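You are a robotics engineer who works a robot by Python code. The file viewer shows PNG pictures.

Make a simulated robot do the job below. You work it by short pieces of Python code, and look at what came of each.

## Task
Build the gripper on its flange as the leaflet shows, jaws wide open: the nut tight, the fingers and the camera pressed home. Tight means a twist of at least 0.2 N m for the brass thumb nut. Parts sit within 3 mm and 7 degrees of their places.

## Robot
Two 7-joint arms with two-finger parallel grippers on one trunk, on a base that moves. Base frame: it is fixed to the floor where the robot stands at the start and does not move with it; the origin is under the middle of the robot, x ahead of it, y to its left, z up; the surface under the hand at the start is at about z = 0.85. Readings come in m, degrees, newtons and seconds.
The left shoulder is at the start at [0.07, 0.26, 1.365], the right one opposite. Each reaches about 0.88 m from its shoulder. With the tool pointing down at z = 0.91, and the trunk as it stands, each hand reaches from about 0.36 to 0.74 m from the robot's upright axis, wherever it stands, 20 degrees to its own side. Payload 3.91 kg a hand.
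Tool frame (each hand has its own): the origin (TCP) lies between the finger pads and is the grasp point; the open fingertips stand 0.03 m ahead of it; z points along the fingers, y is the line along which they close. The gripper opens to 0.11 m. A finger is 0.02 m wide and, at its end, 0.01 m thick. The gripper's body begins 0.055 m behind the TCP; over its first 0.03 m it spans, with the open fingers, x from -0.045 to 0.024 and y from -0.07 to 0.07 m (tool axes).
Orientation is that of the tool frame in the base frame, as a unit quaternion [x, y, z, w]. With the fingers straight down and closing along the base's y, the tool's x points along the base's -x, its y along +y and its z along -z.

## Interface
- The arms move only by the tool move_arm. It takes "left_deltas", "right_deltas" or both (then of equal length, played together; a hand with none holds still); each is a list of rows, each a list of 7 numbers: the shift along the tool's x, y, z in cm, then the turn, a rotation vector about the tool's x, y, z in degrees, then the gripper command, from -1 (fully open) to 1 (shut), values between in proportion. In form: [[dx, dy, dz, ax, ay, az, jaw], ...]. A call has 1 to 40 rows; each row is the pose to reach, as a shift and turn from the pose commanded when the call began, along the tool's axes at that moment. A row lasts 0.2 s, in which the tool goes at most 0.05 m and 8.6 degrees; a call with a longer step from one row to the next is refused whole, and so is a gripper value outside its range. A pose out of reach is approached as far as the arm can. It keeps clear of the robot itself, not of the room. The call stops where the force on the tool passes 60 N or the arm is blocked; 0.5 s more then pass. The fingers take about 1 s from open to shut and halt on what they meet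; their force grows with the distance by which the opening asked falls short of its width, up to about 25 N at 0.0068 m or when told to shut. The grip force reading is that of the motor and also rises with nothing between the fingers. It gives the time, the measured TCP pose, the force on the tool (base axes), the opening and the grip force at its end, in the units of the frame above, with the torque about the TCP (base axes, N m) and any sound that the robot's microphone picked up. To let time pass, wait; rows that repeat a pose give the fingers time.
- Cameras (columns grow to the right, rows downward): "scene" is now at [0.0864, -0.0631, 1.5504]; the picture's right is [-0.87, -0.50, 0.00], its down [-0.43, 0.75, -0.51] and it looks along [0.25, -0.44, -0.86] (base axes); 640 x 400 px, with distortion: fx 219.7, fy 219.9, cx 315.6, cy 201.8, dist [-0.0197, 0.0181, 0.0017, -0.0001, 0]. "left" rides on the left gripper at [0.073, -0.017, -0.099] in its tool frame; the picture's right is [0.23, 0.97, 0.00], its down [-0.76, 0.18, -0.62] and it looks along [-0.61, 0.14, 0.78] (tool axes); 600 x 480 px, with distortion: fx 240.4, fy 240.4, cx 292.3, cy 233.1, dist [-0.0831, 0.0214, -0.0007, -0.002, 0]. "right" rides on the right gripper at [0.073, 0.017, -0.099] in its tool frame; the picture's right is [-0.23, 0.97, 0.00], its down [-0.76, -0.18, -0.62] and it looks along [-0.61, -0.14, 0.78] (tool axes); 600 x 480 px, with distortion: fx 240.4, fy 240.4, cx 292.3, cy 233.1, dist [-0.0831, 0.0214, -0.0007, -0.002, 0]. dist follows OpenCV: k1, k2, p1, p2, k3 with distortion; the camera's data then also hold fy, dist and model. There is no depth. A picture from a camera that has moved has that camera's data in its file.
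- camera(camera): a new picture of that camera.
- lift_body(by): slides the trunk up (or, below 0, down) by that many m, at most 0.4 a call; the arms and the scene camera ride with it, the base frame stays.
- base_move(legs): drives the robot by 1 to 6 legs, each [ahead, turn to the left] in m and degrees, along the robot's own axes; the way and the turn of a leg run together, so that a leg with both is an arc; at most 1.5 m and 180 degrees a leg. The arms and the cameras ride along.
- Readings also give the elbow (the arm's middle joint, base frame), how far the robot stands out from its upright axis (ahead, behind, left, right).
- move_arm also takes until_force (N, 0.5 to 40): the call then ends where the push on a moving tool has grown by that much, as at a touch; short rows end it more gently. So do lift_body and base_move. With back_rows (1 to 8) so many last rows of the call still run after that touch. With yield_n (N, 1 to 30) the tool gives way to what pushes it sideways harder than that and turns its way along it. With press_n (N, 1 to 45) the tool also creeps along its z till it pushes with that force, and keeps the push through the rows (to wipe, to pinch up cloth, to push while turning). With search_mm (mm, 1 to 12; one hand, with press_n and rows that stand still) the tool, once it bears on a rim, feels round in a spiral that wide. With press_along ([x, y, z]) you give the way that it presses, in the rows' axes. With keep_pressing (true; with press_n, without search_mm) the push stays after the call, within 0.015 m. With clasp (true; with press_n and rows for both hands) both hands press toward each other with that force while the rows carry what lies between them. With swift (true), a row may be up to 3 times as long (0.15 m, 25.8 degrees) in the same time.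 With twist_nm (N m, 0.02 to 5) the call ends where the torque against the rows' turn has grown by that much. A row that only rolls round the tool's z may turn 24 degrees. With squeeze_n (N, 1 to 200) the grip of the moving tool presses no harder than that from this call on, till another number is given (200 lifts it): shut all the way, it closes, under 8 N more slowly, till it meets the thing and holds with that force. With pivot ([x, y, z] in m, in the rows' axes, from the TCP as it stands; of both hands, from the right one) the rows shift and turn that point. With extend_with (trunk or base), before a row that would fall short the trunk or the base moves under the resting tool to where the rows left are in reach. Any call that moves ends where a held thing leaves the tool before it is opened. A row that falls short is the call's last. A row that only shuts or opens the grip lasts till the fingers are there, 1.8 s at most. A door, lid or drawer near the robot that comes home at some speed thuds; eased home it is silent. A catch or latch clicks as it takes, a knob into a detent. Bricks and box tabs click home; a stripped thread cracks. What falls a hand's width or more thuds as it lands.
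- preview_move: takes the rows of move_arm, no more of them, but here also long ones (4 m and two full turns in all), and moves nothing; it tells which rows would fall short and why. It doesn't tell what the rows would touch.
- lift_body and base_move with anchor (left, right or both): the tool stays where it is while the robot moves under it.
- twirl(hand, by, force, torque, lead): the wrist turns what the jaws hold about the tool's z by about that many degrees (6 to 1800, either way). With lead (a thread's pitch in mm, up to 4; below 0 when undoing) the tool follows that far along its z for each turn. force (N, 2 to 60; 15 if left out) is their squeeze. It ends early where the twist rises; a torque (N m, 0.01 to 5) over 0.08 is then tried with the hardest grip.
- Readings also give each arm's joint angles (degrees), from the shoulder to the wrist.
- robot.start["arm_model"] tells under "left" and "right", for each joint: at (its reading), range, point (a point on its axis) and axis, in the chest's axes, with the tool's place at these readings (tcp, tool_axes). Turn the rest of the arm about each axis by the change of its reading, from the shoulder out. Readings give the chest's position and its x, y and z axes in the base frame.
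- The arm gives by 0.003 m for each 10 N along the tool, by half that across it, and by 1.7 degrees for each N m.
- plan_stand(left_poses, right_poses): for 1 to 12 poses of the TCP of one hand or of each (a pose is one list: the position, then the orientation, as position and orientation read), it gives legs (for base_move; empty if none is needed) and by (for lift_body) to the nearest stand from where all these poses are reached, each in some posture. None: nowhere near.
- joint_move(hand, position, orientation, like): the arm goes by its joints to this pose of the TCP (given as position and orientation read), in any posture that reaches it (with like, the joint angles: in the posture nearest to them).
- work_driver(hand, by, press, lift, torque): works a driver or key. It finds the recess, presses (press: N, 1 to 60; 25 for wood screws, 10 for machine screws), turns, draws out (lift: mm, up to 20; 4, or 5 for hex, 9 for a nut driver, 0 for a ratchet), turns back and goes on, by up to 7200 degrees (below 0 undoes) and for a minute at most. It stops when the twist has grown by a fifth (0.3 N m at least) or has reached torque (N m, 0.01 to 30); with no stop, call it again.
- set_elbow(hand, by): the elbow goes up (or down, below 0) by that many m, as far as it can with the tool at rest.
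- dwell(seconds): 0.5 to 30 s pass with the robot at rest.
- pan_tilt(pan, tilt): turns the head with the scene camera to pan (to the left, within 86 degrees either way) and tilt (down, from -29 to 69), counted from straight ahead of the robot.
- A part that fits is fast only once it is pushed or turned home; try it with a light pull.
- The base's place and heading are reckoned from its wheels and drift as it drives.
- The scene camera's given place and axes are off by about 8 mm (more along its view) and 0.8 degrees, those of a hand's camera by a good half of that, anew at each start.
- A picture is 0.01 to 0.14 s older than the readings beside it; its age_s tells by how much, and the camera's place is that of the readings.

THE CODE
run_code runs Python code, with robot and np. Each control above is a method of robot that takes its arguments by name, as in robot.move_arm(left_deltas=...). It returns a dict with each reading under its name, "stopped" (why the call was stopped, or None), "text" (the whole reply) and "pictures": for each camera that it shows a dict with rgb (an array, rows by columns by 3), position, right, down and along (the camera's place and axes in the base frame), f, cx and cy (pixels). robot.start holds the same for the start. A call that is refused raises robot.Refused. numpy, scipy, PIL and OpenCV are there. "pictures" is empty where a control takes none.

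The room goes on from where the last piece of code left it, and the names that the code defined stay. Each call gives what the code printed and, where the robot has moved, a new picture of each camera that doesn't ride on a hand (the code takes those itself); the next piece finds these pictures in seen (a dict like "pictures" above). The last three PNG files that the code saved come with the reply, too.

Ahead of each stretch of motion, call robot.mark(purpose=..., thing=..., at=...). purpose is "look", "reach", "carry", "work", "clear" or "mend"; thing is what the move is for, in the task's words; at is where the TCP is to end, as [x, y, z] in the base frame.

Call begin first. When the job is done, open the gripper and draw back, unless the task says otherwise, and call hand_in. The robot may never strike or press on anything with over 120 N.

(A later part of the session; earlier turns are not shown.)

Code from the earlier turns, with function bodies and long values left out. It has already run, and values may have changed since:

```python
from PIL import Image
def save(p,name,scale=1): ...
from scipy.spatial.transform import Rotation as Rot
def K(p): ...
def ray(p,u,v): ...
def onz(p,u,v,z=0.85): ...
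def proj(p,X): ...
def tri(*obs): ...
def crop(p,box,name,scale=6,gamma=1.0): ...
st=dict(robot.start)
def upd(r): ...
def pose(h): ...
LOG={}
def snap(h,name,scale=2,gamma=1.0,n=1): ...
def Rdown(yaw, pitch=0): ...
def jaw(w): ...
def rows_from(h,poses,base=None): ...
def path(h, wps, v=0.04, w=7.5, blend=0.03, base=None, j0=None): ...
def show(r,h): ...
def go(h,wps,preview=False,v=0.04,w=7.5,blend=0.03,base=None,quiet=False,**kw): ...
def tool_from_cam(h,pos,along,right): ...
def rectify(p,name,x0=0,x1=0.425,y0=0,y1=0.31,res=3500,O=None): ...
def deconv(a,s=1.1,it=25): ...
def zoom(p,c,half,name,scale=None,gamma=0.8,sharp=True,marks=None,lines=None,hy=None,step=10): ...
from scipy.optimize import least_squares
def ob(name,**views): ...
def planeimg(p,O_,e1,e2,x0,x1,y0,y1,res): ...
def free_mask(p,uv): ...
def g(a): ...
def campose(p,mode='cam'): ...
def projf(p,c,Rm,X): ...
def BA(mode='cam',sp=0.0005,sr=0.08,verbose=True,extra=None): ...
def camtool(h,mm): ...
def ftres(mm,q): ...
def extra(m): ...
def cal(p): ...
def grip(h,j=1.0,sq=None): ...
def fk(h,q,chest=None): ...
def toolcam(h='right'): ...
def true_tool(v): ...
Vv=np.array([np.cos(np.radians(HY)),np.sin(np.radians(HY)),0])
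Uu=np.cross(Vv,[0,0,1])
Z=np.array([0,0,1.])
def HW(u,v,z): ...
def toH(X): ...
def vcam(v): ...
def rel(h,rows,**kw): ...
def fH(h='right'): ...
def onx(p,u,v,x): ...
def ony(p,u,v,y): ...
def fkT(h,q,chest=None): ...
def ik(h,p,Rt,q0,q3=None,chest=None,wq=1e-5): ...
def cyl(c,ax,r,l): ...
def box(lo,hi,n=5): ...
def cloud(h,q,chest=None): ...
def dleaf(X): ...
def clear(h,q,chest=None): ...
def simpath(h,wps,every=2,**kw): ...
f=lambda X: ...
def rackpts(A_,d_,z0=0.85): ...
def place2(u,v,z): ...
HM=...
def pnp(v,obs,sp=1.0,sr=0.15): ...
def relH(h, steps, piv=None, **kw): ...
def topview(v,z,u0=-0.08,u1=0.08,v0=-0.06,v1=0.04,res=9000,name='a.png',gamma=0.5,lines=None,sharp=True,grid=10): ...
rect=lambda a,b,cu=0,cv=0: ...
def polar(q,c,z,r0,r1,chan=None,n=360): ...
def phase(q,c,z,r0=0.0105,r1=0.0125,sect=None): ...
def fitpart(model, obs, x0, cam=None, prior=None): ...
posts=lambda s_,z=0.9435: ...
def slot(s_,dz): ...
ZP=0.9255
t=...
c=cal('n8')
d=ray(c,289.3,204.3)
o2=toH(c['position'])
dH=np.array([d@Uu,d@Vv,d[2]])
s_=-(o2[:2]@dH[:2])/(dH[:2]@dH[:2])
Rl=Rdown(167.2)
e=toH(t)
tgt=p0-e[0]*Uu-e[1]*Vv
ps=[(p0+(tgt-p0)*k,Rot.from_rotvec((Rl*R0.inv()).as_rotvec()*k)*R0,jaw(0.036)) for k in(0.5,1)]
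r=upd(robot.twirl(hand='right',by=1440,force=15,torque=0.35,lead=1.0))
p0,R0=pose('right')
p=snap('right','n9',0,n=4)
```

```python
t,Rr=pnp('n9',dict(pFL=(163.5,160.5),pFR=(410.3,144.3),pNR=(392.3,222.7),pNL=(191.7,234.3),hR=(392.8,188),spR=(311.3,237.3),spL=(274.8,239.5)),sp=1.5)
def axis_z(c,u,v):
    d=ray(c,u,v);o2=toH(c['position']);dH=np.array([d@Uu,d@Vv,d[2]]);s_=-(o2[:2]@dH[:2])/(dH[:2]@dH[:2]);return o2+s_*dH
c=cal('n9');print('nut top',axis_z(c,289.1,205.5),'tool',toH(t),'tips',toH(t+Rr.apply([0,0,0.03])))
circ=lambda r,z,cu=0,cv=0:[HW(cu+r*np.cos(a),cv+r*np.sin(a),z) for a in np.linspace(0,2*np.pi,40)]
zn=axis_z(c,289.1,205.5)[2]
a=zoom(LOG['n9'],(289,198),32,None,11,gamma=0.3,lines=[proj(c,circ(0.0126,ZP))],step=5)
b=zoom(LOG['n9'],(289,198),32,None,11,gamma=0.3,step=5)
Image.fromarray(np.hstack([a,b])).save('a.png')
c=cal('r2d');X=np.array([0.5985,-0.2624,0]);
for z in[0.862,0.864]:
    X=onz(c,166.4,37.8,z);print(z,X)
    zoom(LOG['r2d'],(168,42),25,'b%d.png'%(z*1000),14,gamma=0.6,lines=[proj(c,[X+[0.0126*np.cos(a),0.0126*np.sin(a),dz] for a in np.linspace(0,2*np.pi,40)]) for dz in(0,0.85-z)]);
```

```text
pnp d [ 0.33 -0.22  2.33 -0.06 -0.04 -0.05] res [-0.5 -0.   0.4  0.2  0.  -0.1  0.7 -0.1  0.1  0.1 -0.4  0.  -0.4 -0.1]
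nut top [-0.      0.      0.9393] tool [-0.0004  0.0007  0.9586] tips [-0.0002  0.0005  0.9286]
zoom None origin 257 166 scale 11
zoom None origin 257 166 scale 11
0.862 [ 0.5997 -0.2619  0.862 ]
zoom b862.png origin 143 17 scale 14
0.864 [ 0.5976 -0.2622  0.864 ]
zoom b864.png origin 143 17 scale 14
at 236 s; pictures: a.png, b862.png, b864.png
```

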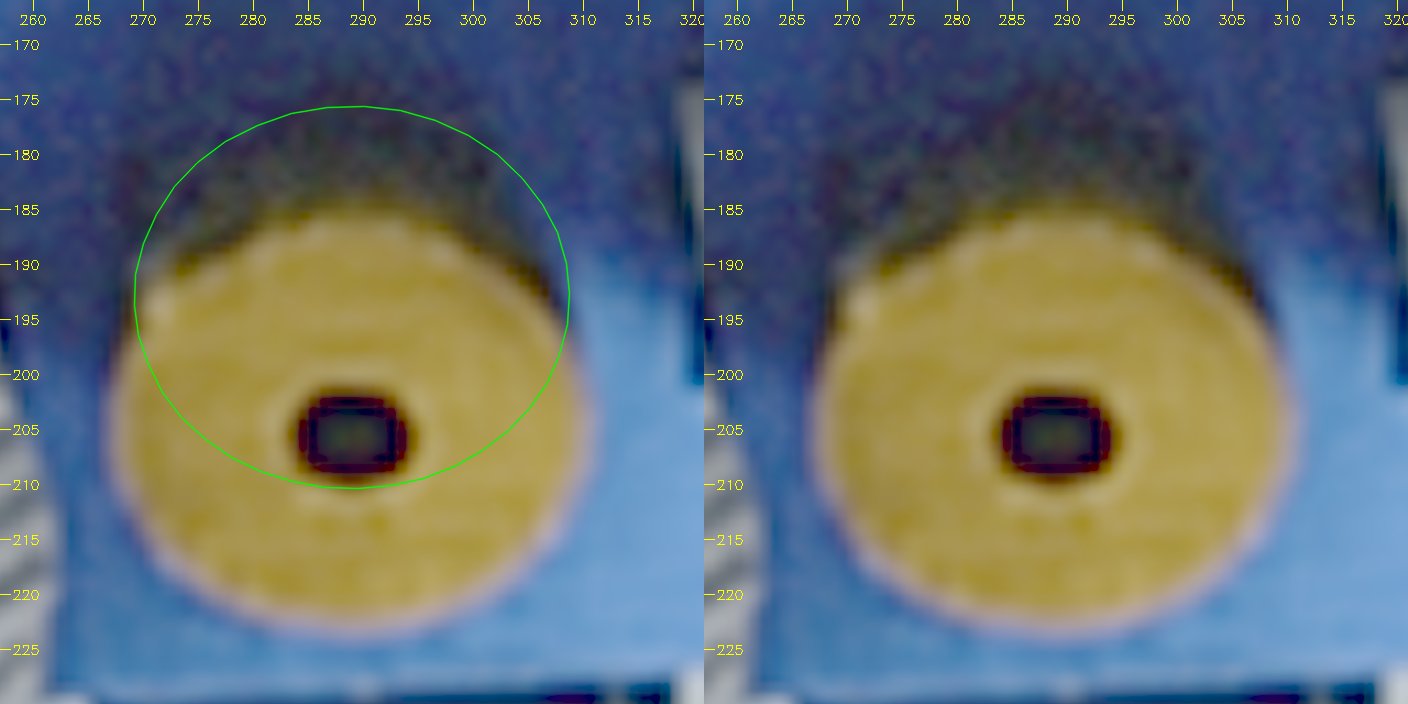

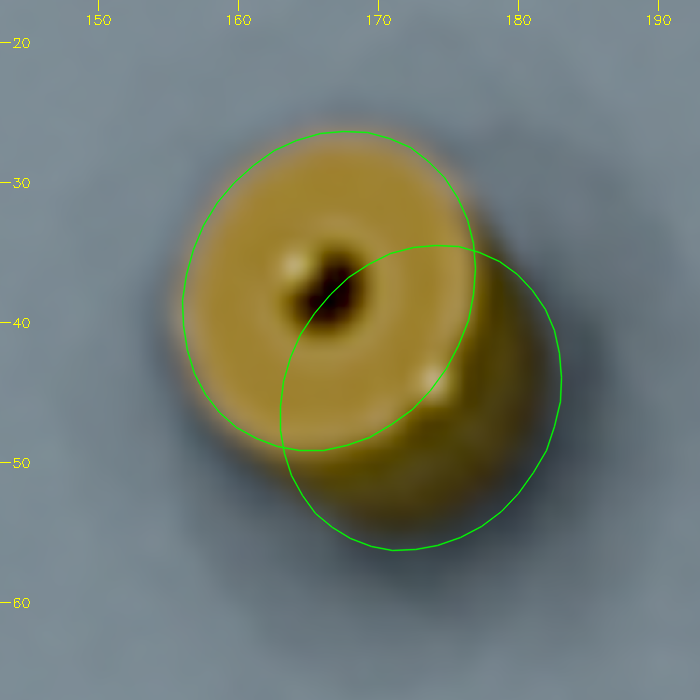

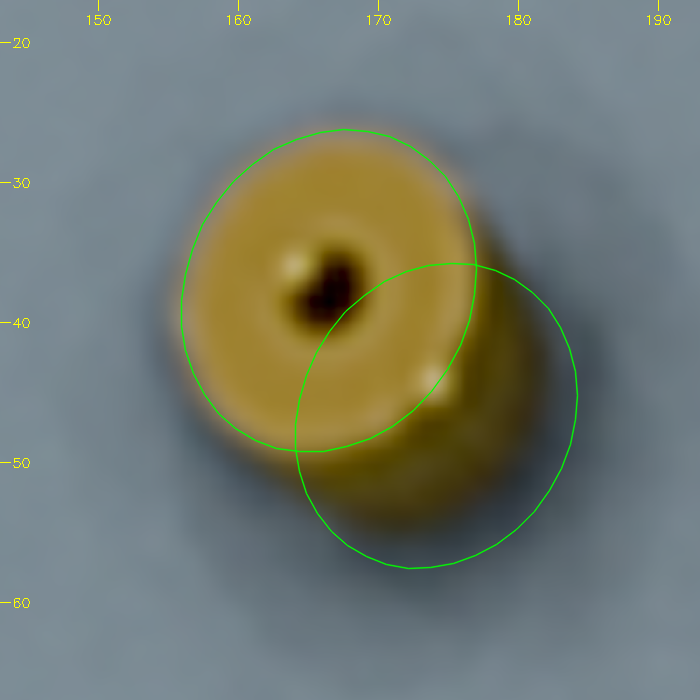

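```python
r=upd(robot.set_elbow(hand='right',by=0.09));
p0,R0=pose('right');Rl=Rdown(170.6);e=toH(t)
tgt=p0-e[0]*Uu-e[1]*Vv+0.0005*Z
rel('right',rows_from('right',[(tgt,Rl,jaw(0.033))]))
grip('right',1,200)
print(fH())
rel('right',[[0,0,0,0,0,a,1] for a in[2,4,7,10,13,16,19,22,25,25,25]],twist_nm=0.45)
print(fH())
p=snap('right','n10',0,n=4);zoom(p,(290,190),60,'a.png',8,gamma=0.5);
```

```text
stopped: None | t 238.7
  position [0.3796, -0.2442, 0.9572];  orientation [0.997, -0.082, 0.001, 0.0];  contact_force [-0.2, -0.3, -0.9];  ft_torque [0.01, 0.01, -0.02];  gripper_width 0.0335;  finger_force 0.0;  joint angles [91.0, 33.7, -125.4, 125.7, -60.1, -18.8, 6.1];
  > right joints allow a turn about the tool's z of: [160.0, -180.0]
stopped: None | t 239.4
  position [0.3798, -0.2443, 0.9571];  orientation [0.997, -0.082, 0.001, -0.001];  contact_force [0.1, -0.5, 0.0];  ft_torque [0.07, -0.01, 0.02];  gripper_width 0.0245;  finger_force 25.4;  joint angles [91.0, 33.7, -125.3, 125.7, -60.0, -18.7, 6.0];
  > right joints allow a turn about the tool's z of: [160.0, -180.0]
[0.4389 0.2596 0.    ]
stopped: None | t 242.5
  position [0.3798, -0.2443, 0.957];  orientation [0.957, -0.291, 0.001, -0.002];  contact_force [0.8, 0.6, 1.4];  ft_torque [0.02, -0.04, 0.25];  gripper_width 0.0246;  finger_force 25.4;  joint angles [90.0, 34.3, -123.7, 125.6, -61.4, -19.0, 30.3];
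  > right joints allow a turn about the tool's z of: [140.0, -200.0]
[-0.8306  0.5568  1.4   ]
zoom a.png origin 230 130 scale 8
at 243 s; pictures: scene, a.png
```

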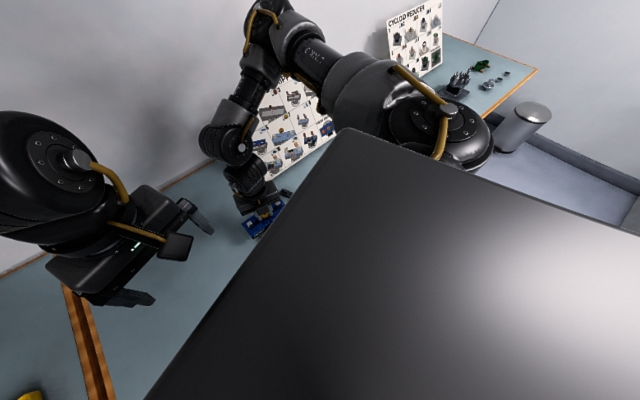

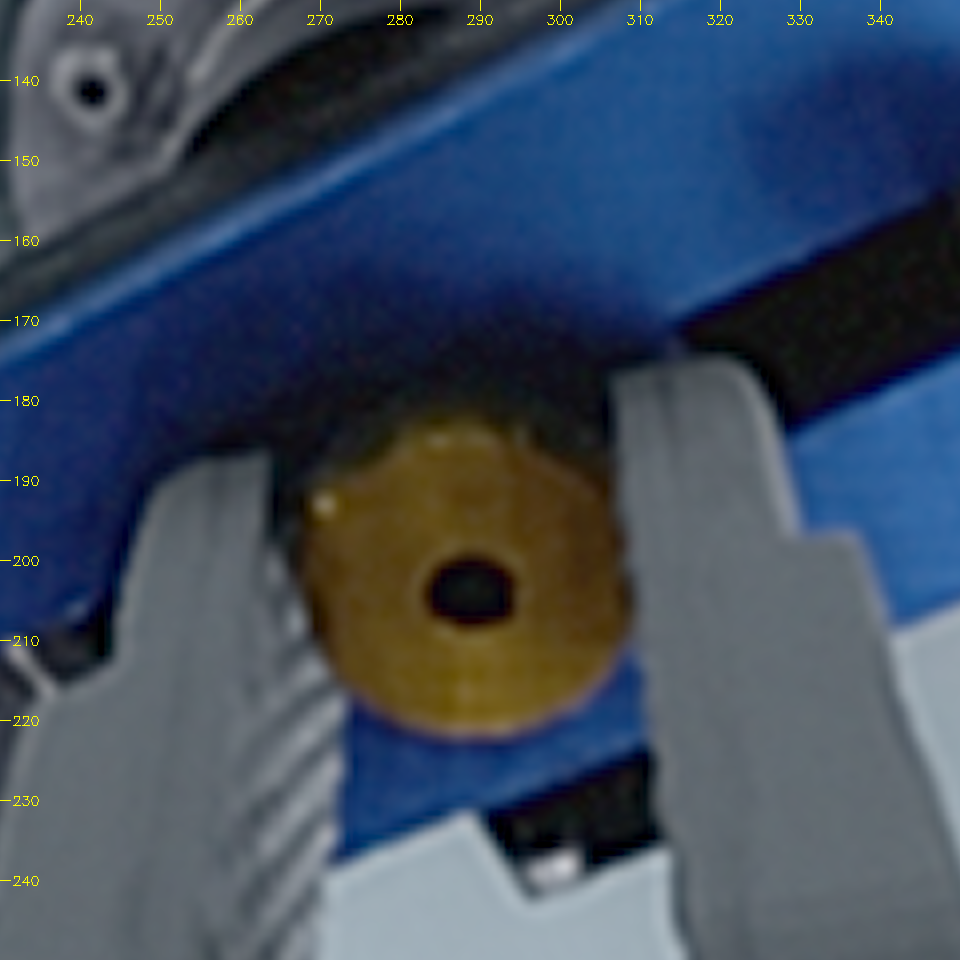

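```python
rel('right',[[0,0,0,0,0,a,1] for a in[4,9,15,21,27,33,39,43,45,45]],twist_nm=0.22)
print(fH())
p=snap('right','n11',0,n=12)
a=zoom(LOG['n10'],(289,200),30,None,12,gamma=0.5);b=zoom(p,(289,200),30,None,12,gamma=0.5);Image.fromarray(np.hstack([a,b])).save('a.png')
```

```text
stopped: None | t 245.1
  position [0.3784, -0.2469, 0.9582];  orientation [0.772, -0.635, 0.001, -0.002];  contact_force [0.0, 0.3, -0.8];  ft_torque [-0.02, -0.04, 0.24];  gripper_width 0.0242;  finger_force 24.7;  joint angles [89.5, 34.6, -122.8, 125.6, -62.2, -19.1, 75.2];
  > right joints allow a turn about the tool's z of: [90.0, -250.0]
[-0.2832 -0.0991 -0.8   ]
zoom None origin 259 170 scale 12
zoom None origin 259 170 scale 12
at 245 s; pictures: scene, a.png
```

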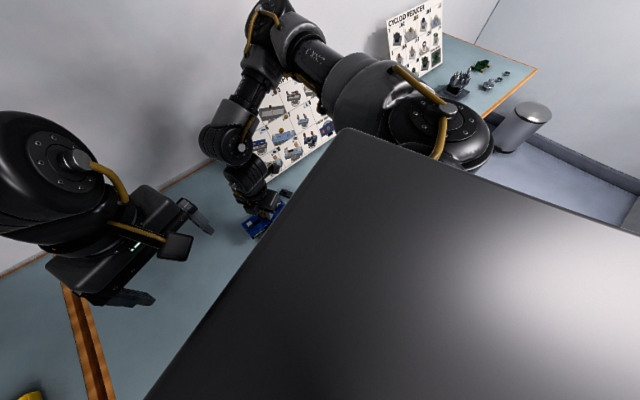

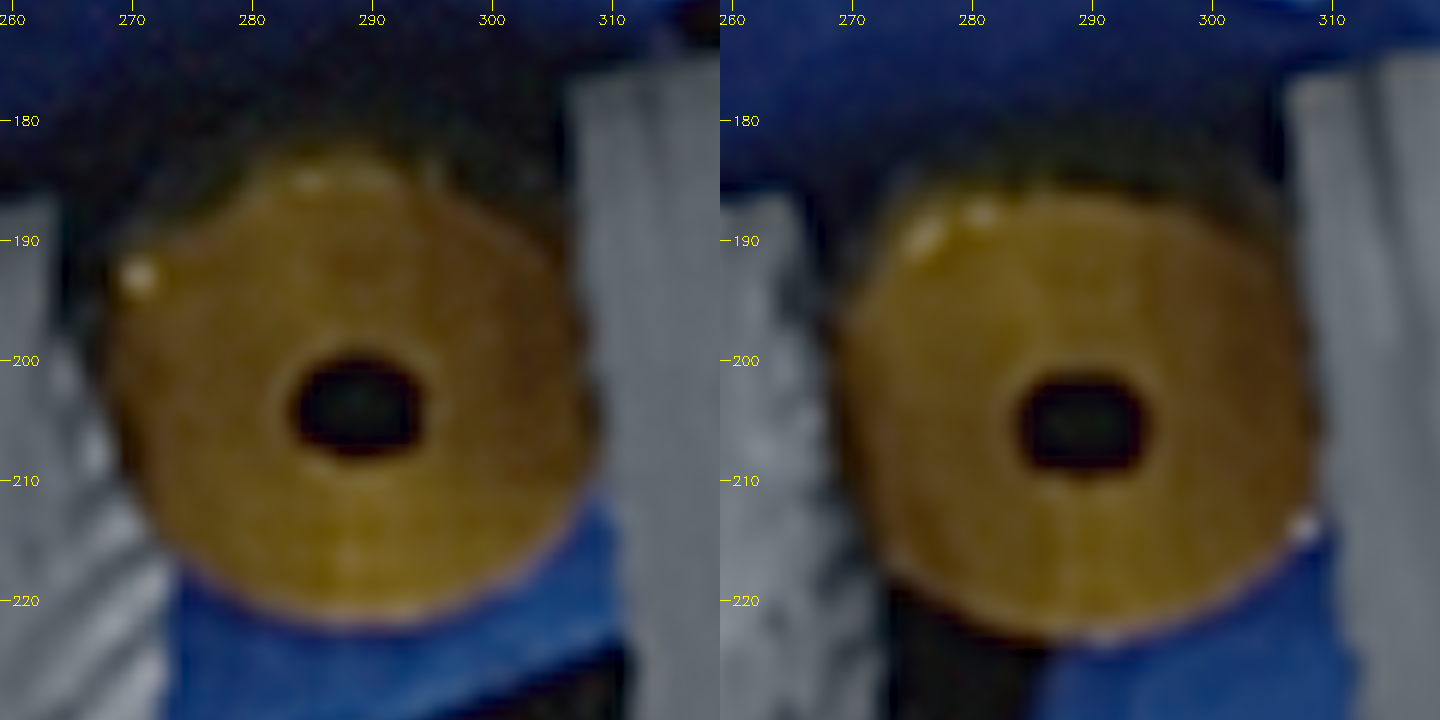

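```python
zoom(LOG['c1'],(515,165),62,'a.png',10,hy=45,gamma=0.7);
zoom(LOG['p1'],(448,38),78,'b.png',9,hy=38,gamma=0.7);
zoom(LOG['r1d'],(178,270),35,'c.png',12,gamma=0.7);
```

```text
zoom a.png origin 453 120 scale 10
zoom b.png origin 370 0 scale 9
zoom c.png origin 143 235 scale 12
at 245 s; pictures: a.png, b.png, c.png
```

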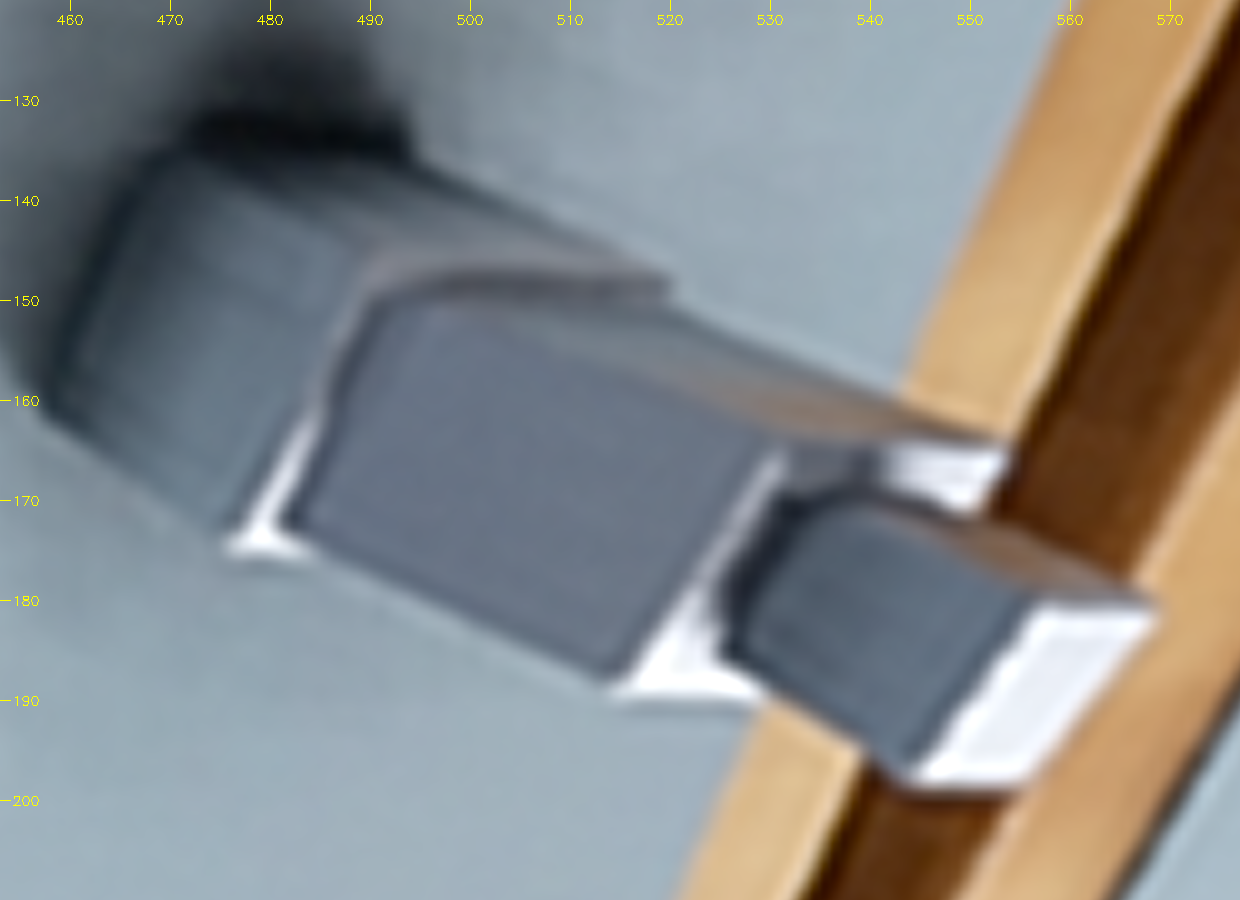

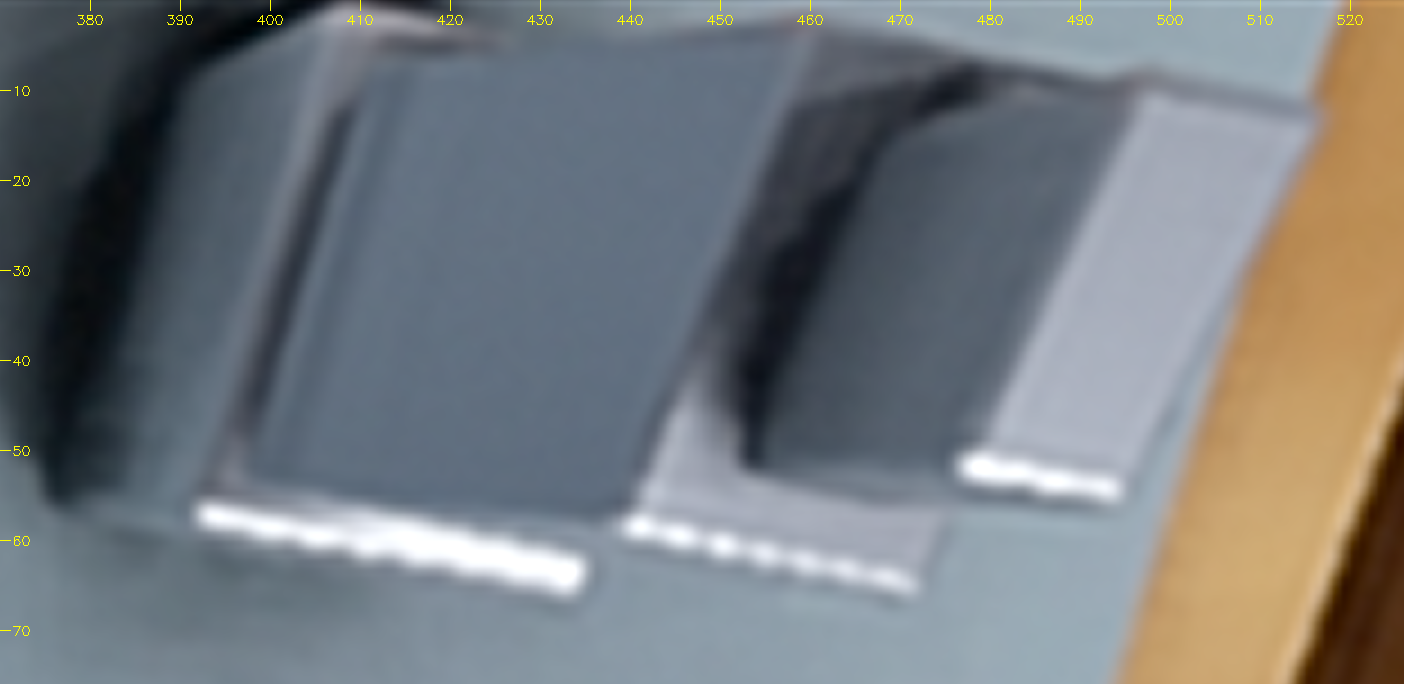

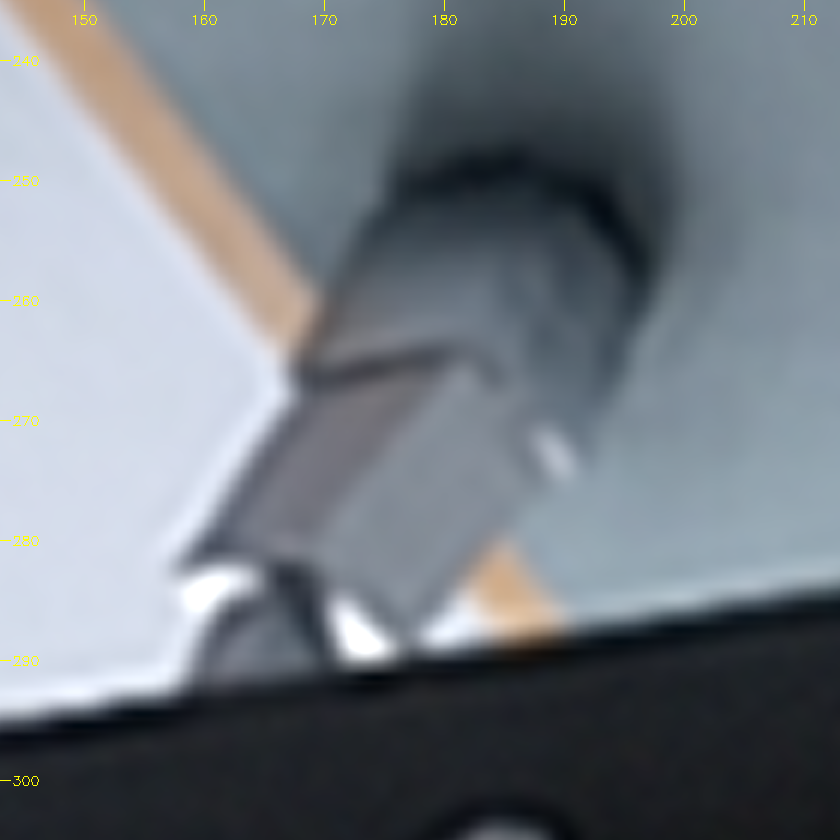

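```python
FO=dict(
tOF=dict(c1=(555.5,180.3),p1=(496.5,8),bush1=(235,61.5)),tIF=dict(c1=(569,180.5),p1=(517,12),bush1=(234.5,37.5)),tIN=dict(c1=(555.5,199),p1=(494.5,56),bush1=(264.5,38.5)),tON=dict(c1=(543,198.3),p1=(476.5,52.5),bush1=(266,61.5)),
sOF=dict(c1=(531,164.5),p1=(460,2.5),bush1=(236,69.5)),sIF=dict(c1=(554.5,164.3),bush1=(233.5,27.5)),sIN=dict(p1=(472,66),bush1=(275.3,29)),sON=dict(c1=(513.5,189.5),p1=(438.5,59),bush1=(275,70.5)),
bOF=dict(c1=(489.5,145),p1=(406.5,0.5),bush1=(241.5,89.5)),bON=dict(c1=(475,175),p1=(391.5,58),bush1=(280.5,90)),bIN=dict(p1=(434,66),bush1=(280.5,40.5)),gON=dict(c1=(457.5,162),p1=(376,56)))
FX={}
for k,o3 in FO.items():
    X,res_=tri(*[(cal(v),*uv) for v,uv in o3.items()]);FX[k]=X
li=(FX['tIF']-FX['tOF'])+(FX['tIN']-FX['tON'])+(FX['sIF']-FX['sOF'])+(FX['sIN']-FX['sON'])+(FX['bIN']-FX['bON']);li[2]=0
lw=(FX['tOF']-FX['tON'])+(FX['tIF']-FX['tIN'])+(FX['sOF']-FX['sON'])+(FX['sIF']-FX['sIN'])+(FX['bOF']-FX['bON']);lw[2]=0
print(np.degrees(np.arctan2(li[1],li[0])),np.degrees(np.arctan2(lw[1],lw[0]))-90)
aI=(np.degrees(np.arctan2(li[1],li[0]))+np.degrees(np.arctan2(lw[1],lw[0]))-90)/2
eI=np.array([np.cos(np.radians(aI)),np.sin(np.radians(aI)),0]);eW=np.cross(Z,eI)
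cb=(FX['bOF']+FX['bIN'])/2;cb[2]=0.85;print(cb)
for k,X in FX.items(): print(k,np.round([(X-cb)@eI*1e3,(X-cb)@eW*1e3,(X-cb)[2]*1e3],1))
c=cal('r1d');print('finger2 base',[onz(c,*uv,0.85) for uv in[(176,251.5),(187,248),(197.5,258.5)]],'top of base',[onz(c,*uv,0.872) for uv in[(167.5,266.5),(181.5,264),(191,275)]],'shoulder',[onz(c,*uv,0.899) for uv in[(157.5,283),(167.5,281),(176,289.5)]])
```

```text
-122.98588683747997 -122.93981098406783
[ 0.1862 -0.6773  0.85  ]
tOF [ 3.4  5.4 66. ]
tIF [11.   5.3 66. ]
tIN [10.8 -6.  66.6]
tON [ 3.6 -6.1 66. ]
sOF [-0.4  8.2 50.6]
sIF [14.7  8.4 50.1]
sIN [14.5 -9.2 51.7]
sON [-0.4 -9.  49.7]
bOF [-11.3  10.8  25.6]
bON [-11.1 -10.8  25.6]
bIN [ 11.3 -10.8  27.5]
gON [-10.8 -10.7   1.3]
finger2 base [array([ 0.2021, -0.2345,  0.85  ]), array([ 0.2191, -0.2382,  0.85  ]), array([ 0.2165, -0.2589,  0.85  ])] top of base [array([ 0.1956, -0.2363,  0.872 ]), array([ 0.2142, -0.2429,  0.872 ]), array([ 0.2088, -0.2634,  0.872 ])] shoulder [array([ 0.1949, -0.2351,  0.899 ]), array([ 0.208 , -0.2392,  0.899 ]), array([ 0.2041, -0.2549,  0.899 ])]
at 245 s; pictures: none, as the robot has not moved
```

```python
print('pad2',tri((cal('r2d'),572,314),(cal('p1'),133,250)),'cam',tri((cal('h2'),459,216),(cal('start_right'),343,10)))
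p0,R0=pose('right');print(p0,st['trunk travel left (down, up)'])
f2=np.array([0.203,-0.249,0])
w=[(p0+[0,0,0.05],R0,jaw(0.036)),(f2+[0.02,0,1.0],Rdown(163),jaw(0.036)),(f2+[0,0,0.93],Rdown(163),jaw(0.036))]
go('right',w,preview=True)
def P7(p,Rr): return [*map(float,p),*map(float,Rr.as_quat())]
r=robot.plan_stand(right_poses=[P7(f2+[0,0,0.93],Rdown(163)),P7(f2+[0,0,1.03],Rdown(163)),P7(HW(0.045,0,1.0),Rdown(70.7)),P7([0.183,-0.68,0.93],Rdown(57)),P7([0.23,-0.37,0.89],Rdown(160))]);print(r['text'])
for dx in[0,-0.06,-0.1]:
  for dz in[0,0.07]:
    print(dx,dz,[ (np.round(q),round(e,3)) for q,e in [ik('right',f2+[0,0,z],Rdown(163),[70,50,-120,135,-55,-40,0],None,np.array(st['chest position'])+[dx,0,dz]) for z in(0.93,1.03)]])
```

```text
pad2 (array([ 0.1525, -0.4564,  0.8796]), [array([-0.1, -0.2]), array([0. , 0.2])]) cam (array([ 0.2279, -0.3652,  0.8751]), [array([ 0.2, -0.2]), array([ 0.2, -0.2])])
[ 0.3784 -0.2469  0.9582] [-0.863, 0.077]
14 right hand would fall short: row 7, 8, 9, 10, 11, 12, 13, 14 (row 7: joint 3, 4 at its end (1 is at the shoulder); short by 0.01 m and 4.0 degrees; the last pose is in reach with the trunk moved by 0.05 m; with extend_with the robot looks for a place from which the rows are in reach)
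legs: [[-0.15, 0.0]]
by: 0.0
0 0 [(array([  81.,   19., -147.,  144.,  -51.,  -49.,   36.]), np.float64(0.015)), (array([ 103.,   21., -147.,  144.,  -41.,  -16.,   29.]), np.float64(0.075))]
0 0.07 [(array([  62.,   32., -128.,  134.,  -65.,  -54.,   26.]), np.float64(0.0)), (array([  87.,   21., -147.,  144.,  -47.,  -40.,   32.]), np.float64(0.036))]
-0.06 0 [(array([  78.,   32., -126.,  141.,  -68.,  -39.,   32.]), np.float64(0.0)), (array([ 109.,   22., -147.,  144.,  -41.,  -18.,   28.]), np.float64(0.037))]
-0.06 0.07 [(array([  66.,   36., -123.,  128.,  -62.,  -43.,   14.]), np.float64(0.0)), (array([  94.,   21., -147.,  144.,  -46.,  -38.,   32.]), np.float64(0.003))]
-0.1 0 [(array([  79.,   35., -122.,  135.,  -67.,  -32.,   22.]), np.float64(0.0)), (array([ 111.,   23., -147.,  144.,  -42.,  -20.,   28.]), np.float64(0.011))]
-0.1 0.07 [(array([  69.,   36., -120.,  123.,  -61.,  -37.,    8.]), np.float64(0.0)), (array([  85.,   34., -122.,  139.,  -69.,  -29.,   28.]), np.float64(0.0))]
at 245 s; pictures: scene
```

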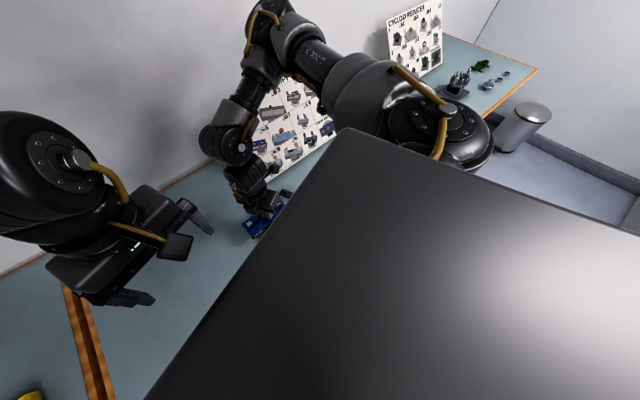

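```python
robot.mark(purpose='clear',thing='brass thumb nut',at=[0.362,-0.25,1.02])
grip('right',jaw(0.036))
p0,R0=pose('right')
go('right',[(p0+[0,0,0.035],R0,jaw(0.036)),(np.array([0.365,-0.25,1.015]),Rdown(163),jaw(0.036))],blend=0.015)
p=snap('right','n12',0,n=6);zoom(p,(290,160),110,'a.png',6,hy=60,gamma=0.5);
robot.mark(purpose='reach',thing='first finger',at=[0.203,-0.249,0.93])
r=upd(robot.base_move(legs=[[-0.15,0]]));show(r,'right');print(st['robot x, y, heading'])
p=snap('right','f2a',2,0.7,n=6)
```

```text
stopped: None | t 245.9
  position [0.3786, -0.247, 0.958];  orientation [0.769, -0.64, 0.0, -0.001];  contact_force [-0.1, 0.1, 0.3];  ft_torque [-0.01, -0.01, 0.0];  gripper_width 0.0364;  finger_force 0.0;  joint angles [89.4, 34.7, -122.8, 125.5, -62.1, -19.1, 75.7];
  > right joints allow a turn about the tool's z of: [90.0, -250.0]
stopped: None | t 248.7
  position [0.3654, -0.249, 1.0138];  orientation [0.989, -0.145, 0.0, -0.001];  contact_force [-0.1, -0.1, 0.1];  ft_torque [0.02, 0.01, -0.02];  gripper_width 0.0364;  finger_force 0.0;  joint angles [97.5, 35.8, -121.2, 134.7, -66.1, -13.9, 20.9];
  > right joints allow a turn about the tool's z of: [150.0, -190.0]
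zoom a.png origin 180 100 scale 6
stopped: None | t 250.8
  position [0.2149, -0.2508, 1.0149];  orientation [0.989, -0.146, -0.001, 0.0];  contact_force [1.0, -1.3, 0.4];  ft_torque [-0.02, -0.01, -0.04];  gripper_width 0.0364;  finger_force 0.1;  joint angles [97.5, 35.8, -121.2, 134.7, -66.1, -13.9, 20.9];
[-0.1483, 0.0009, -0.0]
at 251 s; pictures: scene, a.png, f2a.png
```

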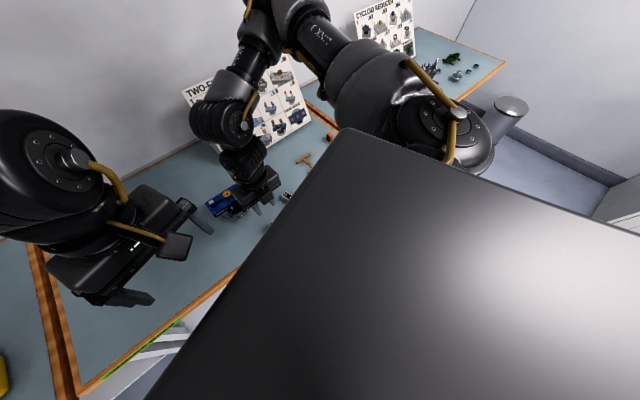

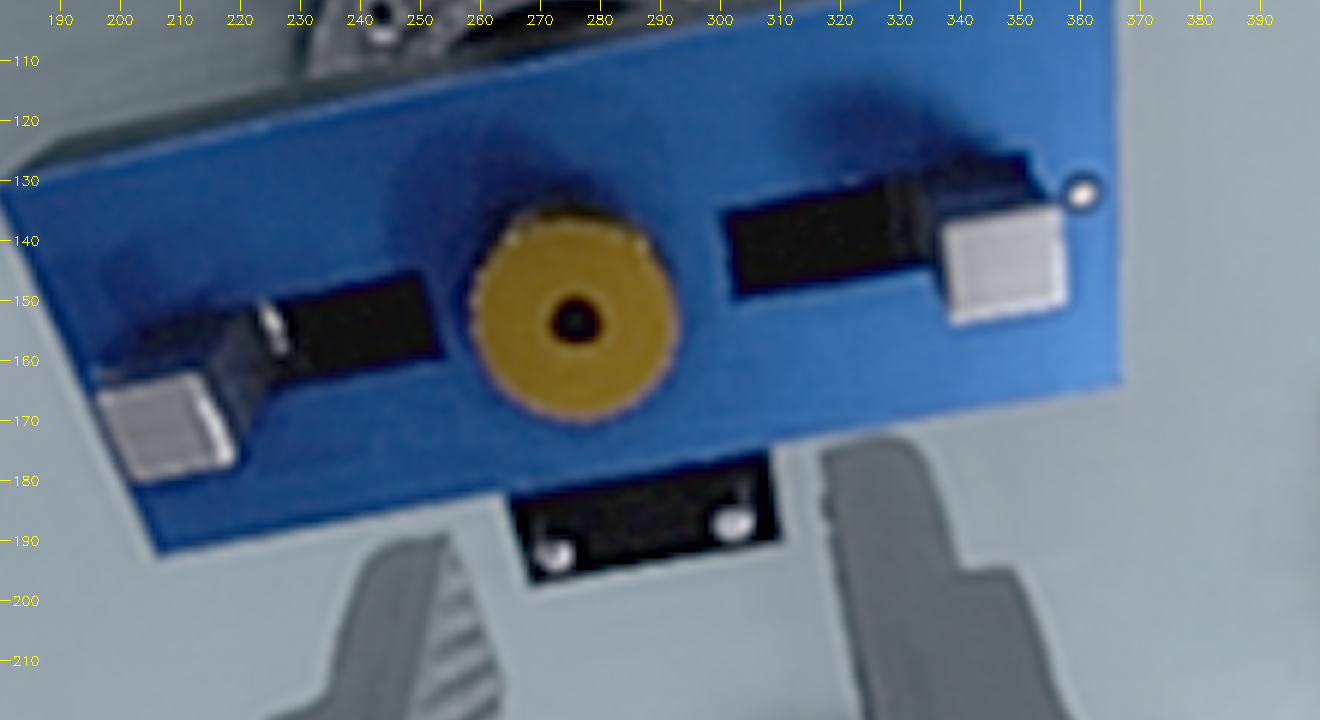

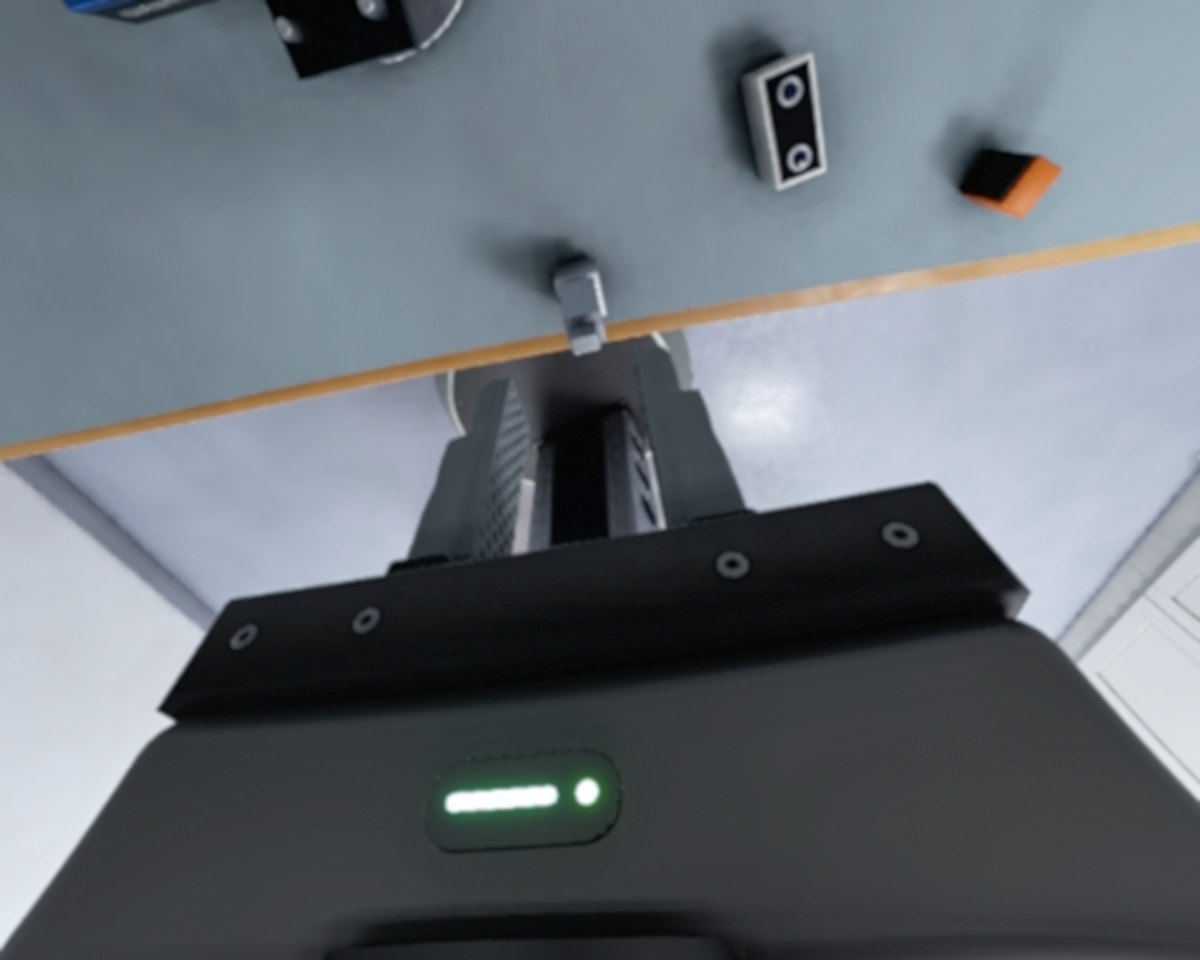

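```python
def fmodel(cb,az,z0=0.85):
    eI=np.array([np.cos(np.radians(az)),np.sin(np.radians(az)),0]);eW=np.cross(Z,eI);o=np.array([cb[0],cb[1],z0])
    g_=lambda i0,i1,w,z:np.array([o+1e-3*(i*eI+s_*w*eW+z*Z) for i,s_ in[(i0,1),(i1,1),(i1,-1),(i0,-1),(i0,1)]])
    return [g_(-11.1,11.1,10.8,0),g_(-11.1,11.1,10.8,25.5),g_(-0.4,14.6,8.7,50),g_(3.5,11,5.7,66)]
c=cal('f2a')
a=zoom(LOG['f2a'],(291,153),30,None,13,gamma=0.6,step=5);b=zoom(LOG['f2a'],(165,28),30,None,13,gamma=0.6,step=5,marks=proj(c,[HW(*HM['spL']),HW(*HM['spR'])]))
Image.fromarray(np.hstack([a,b])).save('a.png')
```

```text
zoom None origin 261 123 scale 13
zoom None origin 135 -2 scale 13
at 251 s; pictures: a.png
```

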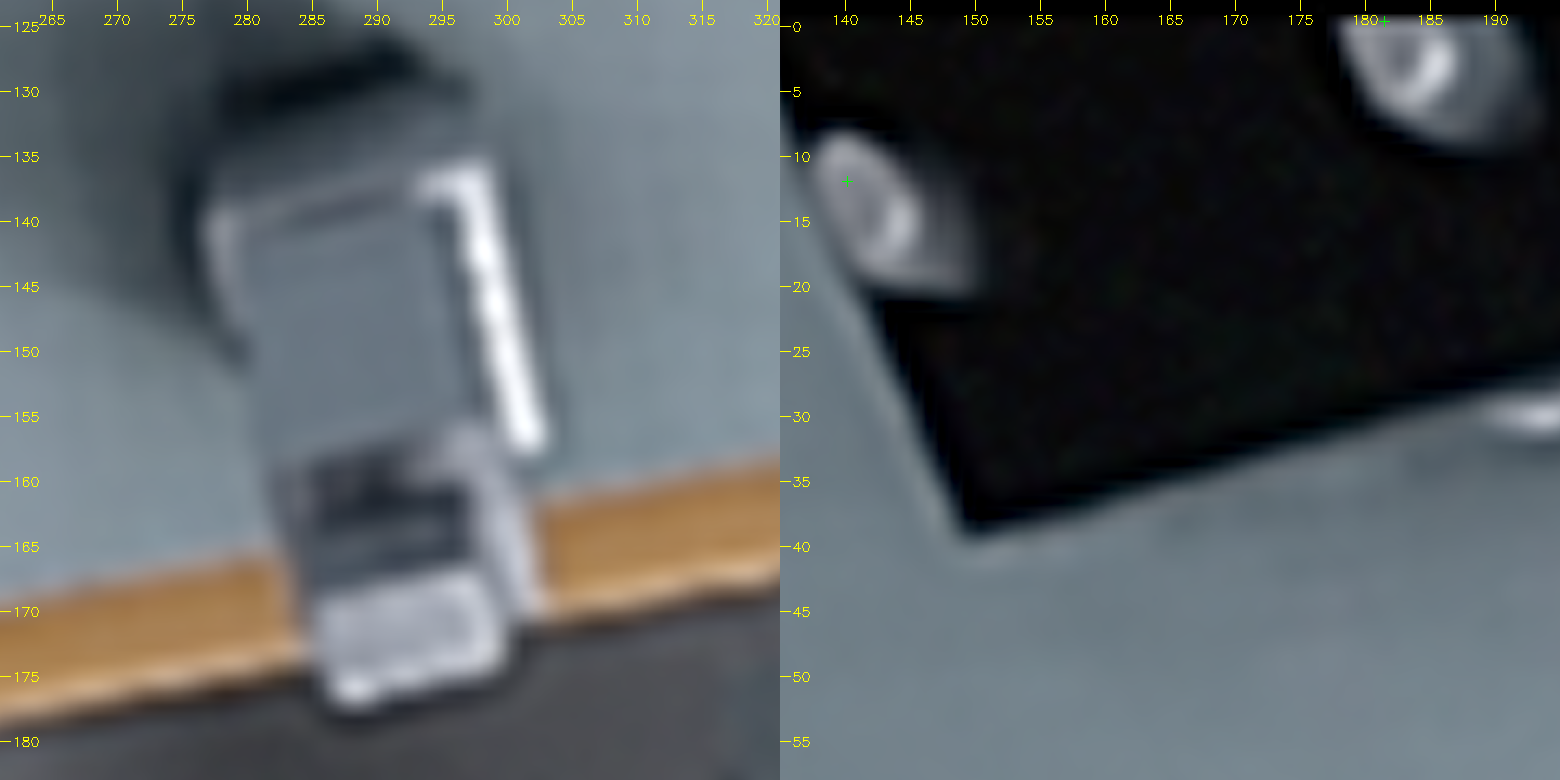

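```python
print('drift',toH([onz(c,141.5,14,0.9195),onz(c,183,2.3,0.9195)]))
FM=dict(tOL=(3.5,5.7,66),tOR=(3.5,-5.7,66),tIL=(11,5.7,66),tIR=(11,-5.7,66),sOL=(-0.4,8.7,50),sOR=(-0.4,-8.7,50),sIL=(14.6,8.7,50),sIR=(14.6,-8.7,50),bOL=(-11.1,10.8,25.5),bOR=(-11.1,-10.8,25.5),bIL=(11.1,10.8,25.5),bIR=(11.1,-10.8,25.5),gOL=(-11.1,10.8,0),gOR=(-11.1,-10.8,0),gIL=(11.1,10.8,0),gIR=(11.1,-10.8,0))
FM={k:np.array(v)*1e-3 for k,v in FM.items()}
def fitflat(c,model,obs,x0,z0=0.85):
    X=np.array([model[k] for k in obs]);uv=np.array(list(obs.values()))
    f=lambda x:(proj(c,np.array([x[0],x[1],z0])+Rot.from_euler('z',x[2],degrees=True).apply(X))-uv).ravel()
    s=least_squares(f,x0,x_scale=[1e-3,1e-3,1]);print('fit',s.x,'res',np.round(s.fun,1));return s.x
# seen from the outer side: picture right is the part's left (+W) or right
print(proj(c,np.array([0.208,-0.25,0.85])+Rot.from_euler('z',163,degrees=True).apply([FM['bOL'],FM['bOR']])))
x=fitflat(c,FM,dict(bOL=(298.8,135.2),bOR=(276.5,139),bIL=(303,157.8),sOL=(298.5,155.3),sOR=(281.5,159),sIL=(303.3,170),tOL=(298.5,166.3),tOR=(285,169.2),tIL=(300.3,174.3),tIR=(286.7,177.5)),[0.208,-0.25,163])
eI=np.array([np.cos(np.radians(x[2])),np.sin(np.radians(x[2])),0]);g2=np.array([x[0],x[1],0])+0.005*eI
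go('right',[(g2+[0,0,0.958],Rdown(x[2]),jaw(0.03))],v=0.03)
p=snap('right','f2b',0,n=6)
zoom(p,(290,185),40,'a.png',11,gamma=0.6,step=5,lines=[proj(cal(p),l) for l in fmodel(x,x[2])[1:]]);
```

```text
drift [[-0.0138 -0.0432  0.9195]
 [ 0.0144 -0.0435  0.9195]]
[[299.5648 133.3954]
 [278.1522 138.4798]]
fit [  0.207   -0.2482 162.0129] res [-0.1  0.1  0.8  1.  -0.1 -1.1  1.1 -0.1 -0.2  0.  -0.6  0.  -0.7  0.4  0.2  0.1 -0.8  0.1  0.4 -0.6]
stopped: None | t 251.9
  position [0.2013, -0.2469, 0.9595];  orientation [0.988, -0.157, 0.002, -0.002];  contact_force [-0.1, 0.0, 0.5];  ft_torque [0.04, 0.0, -0.02];  gripper_width 0.0306;  finger_force 0.1;  joint angles [88.5, 34.7, -122.7, 130.6, -63.8, -22.3, 19.0];
  > right joints allow a turn about the tool's z of: [150.0, -190.0]
zoom a.png origin 250 145 scale 11
at 252 s; pictures: scene, a.png
```

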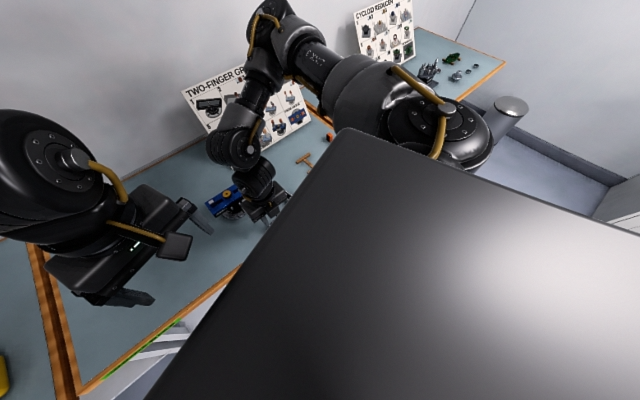

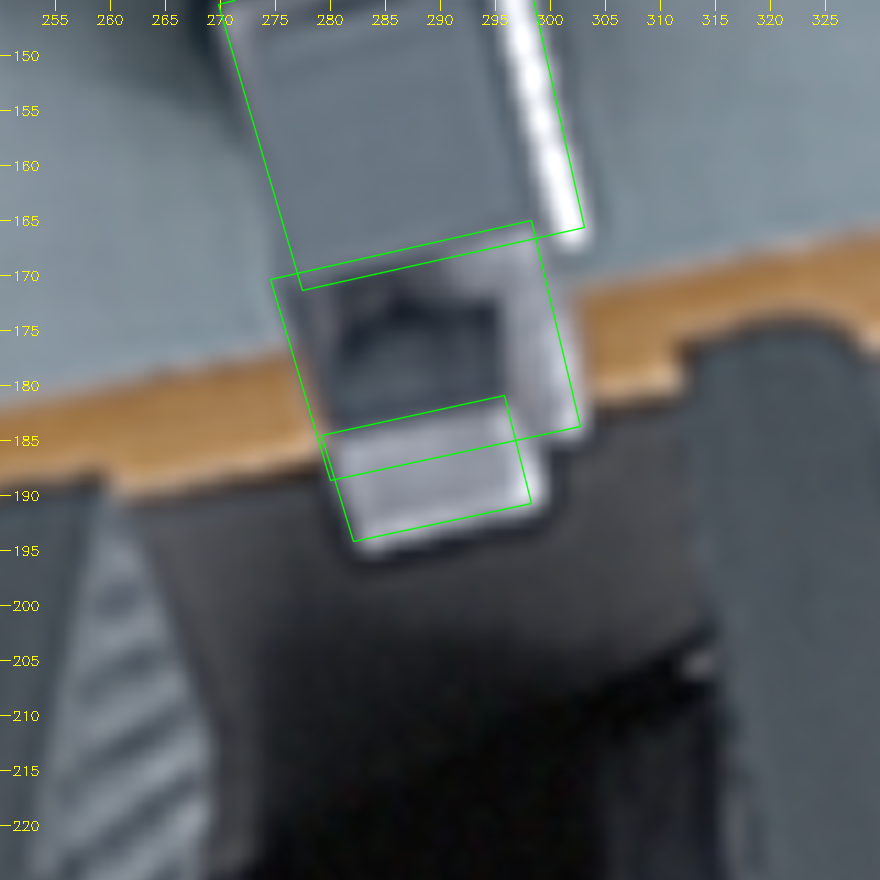

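```python
x=fitflat(cal('f2b'),FM,dict(bIL=(303.3,167.5),sOL=(298.6,165.6),sIL=(303.3,184.6),tOL=(296.8,181.3),tOR=(280,185),tIL=(299.6,191.5),tIR=(282.8,195.3)),x)
p=LOG['f2b'];o_=p['tR'].inv().apply(np.array([x[0],x[1],0.908])+0.005*eI-p['tp']);print(o_)
j=jaw(0.024)
rel('right',[[o_[0]*100*k,o_[1]*100*k,2.68*s_,0,0,0,j] for k,s_ in[(0.6,0.2),(1,0.55),(1,0.85),(1,1)]])
grip('right',1,200)
p=snap('right','f2c',0,n=6)
zoom(p,(288,180),45,'a.png',10,gamma=0.6,step=5);
```

```text
fit [  0.2062  -0.2484 161.5681] res [ 0.4 -1.   0.5  0.3  0.  -0.  -0.2  0.5  0.   0.3 -0.6  0.1 -0.  -0.4]
[-0.      0.0001  0.0515]
stopped: None | t 253.2
  position [0.2014, -0.2468, 0.9311];  orientation [0.987, -0.158, 0.001, -0.001];  contact_force [-0.4, 0.0, 0.1];  ft_torque [-0.02, -0.01, 0.01];  gripper_width 0.0236;  finger_force 0.0;  joint angles [84.1, 34.4, -123.2, 126.9, -61.9, -25.1, 15.5];
  > right joints allow a turn about the tool's z of: [150.0, -190.0]
stopped: None | t 254.0
  position [0.2015, -0.2469, 0.931];  orientation [0.987, -0.158, 0.001, -0.001];  contact_force [-0.2, -0.8, -0.1];  ft_torque [-0.02, -0.03, -0.01];  gripper_width 0.0112;  finger_force 25.3;  joint angles [84.1, 34.5, -123.2, 126.8, -61.9, -25.1, 15.5];
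  > right joints allow a turn about the tool's z of: [150.0, -190.0]
zoom a.png origin 243 135 scale 10
at 254 s; pictures: scene, a.png
```

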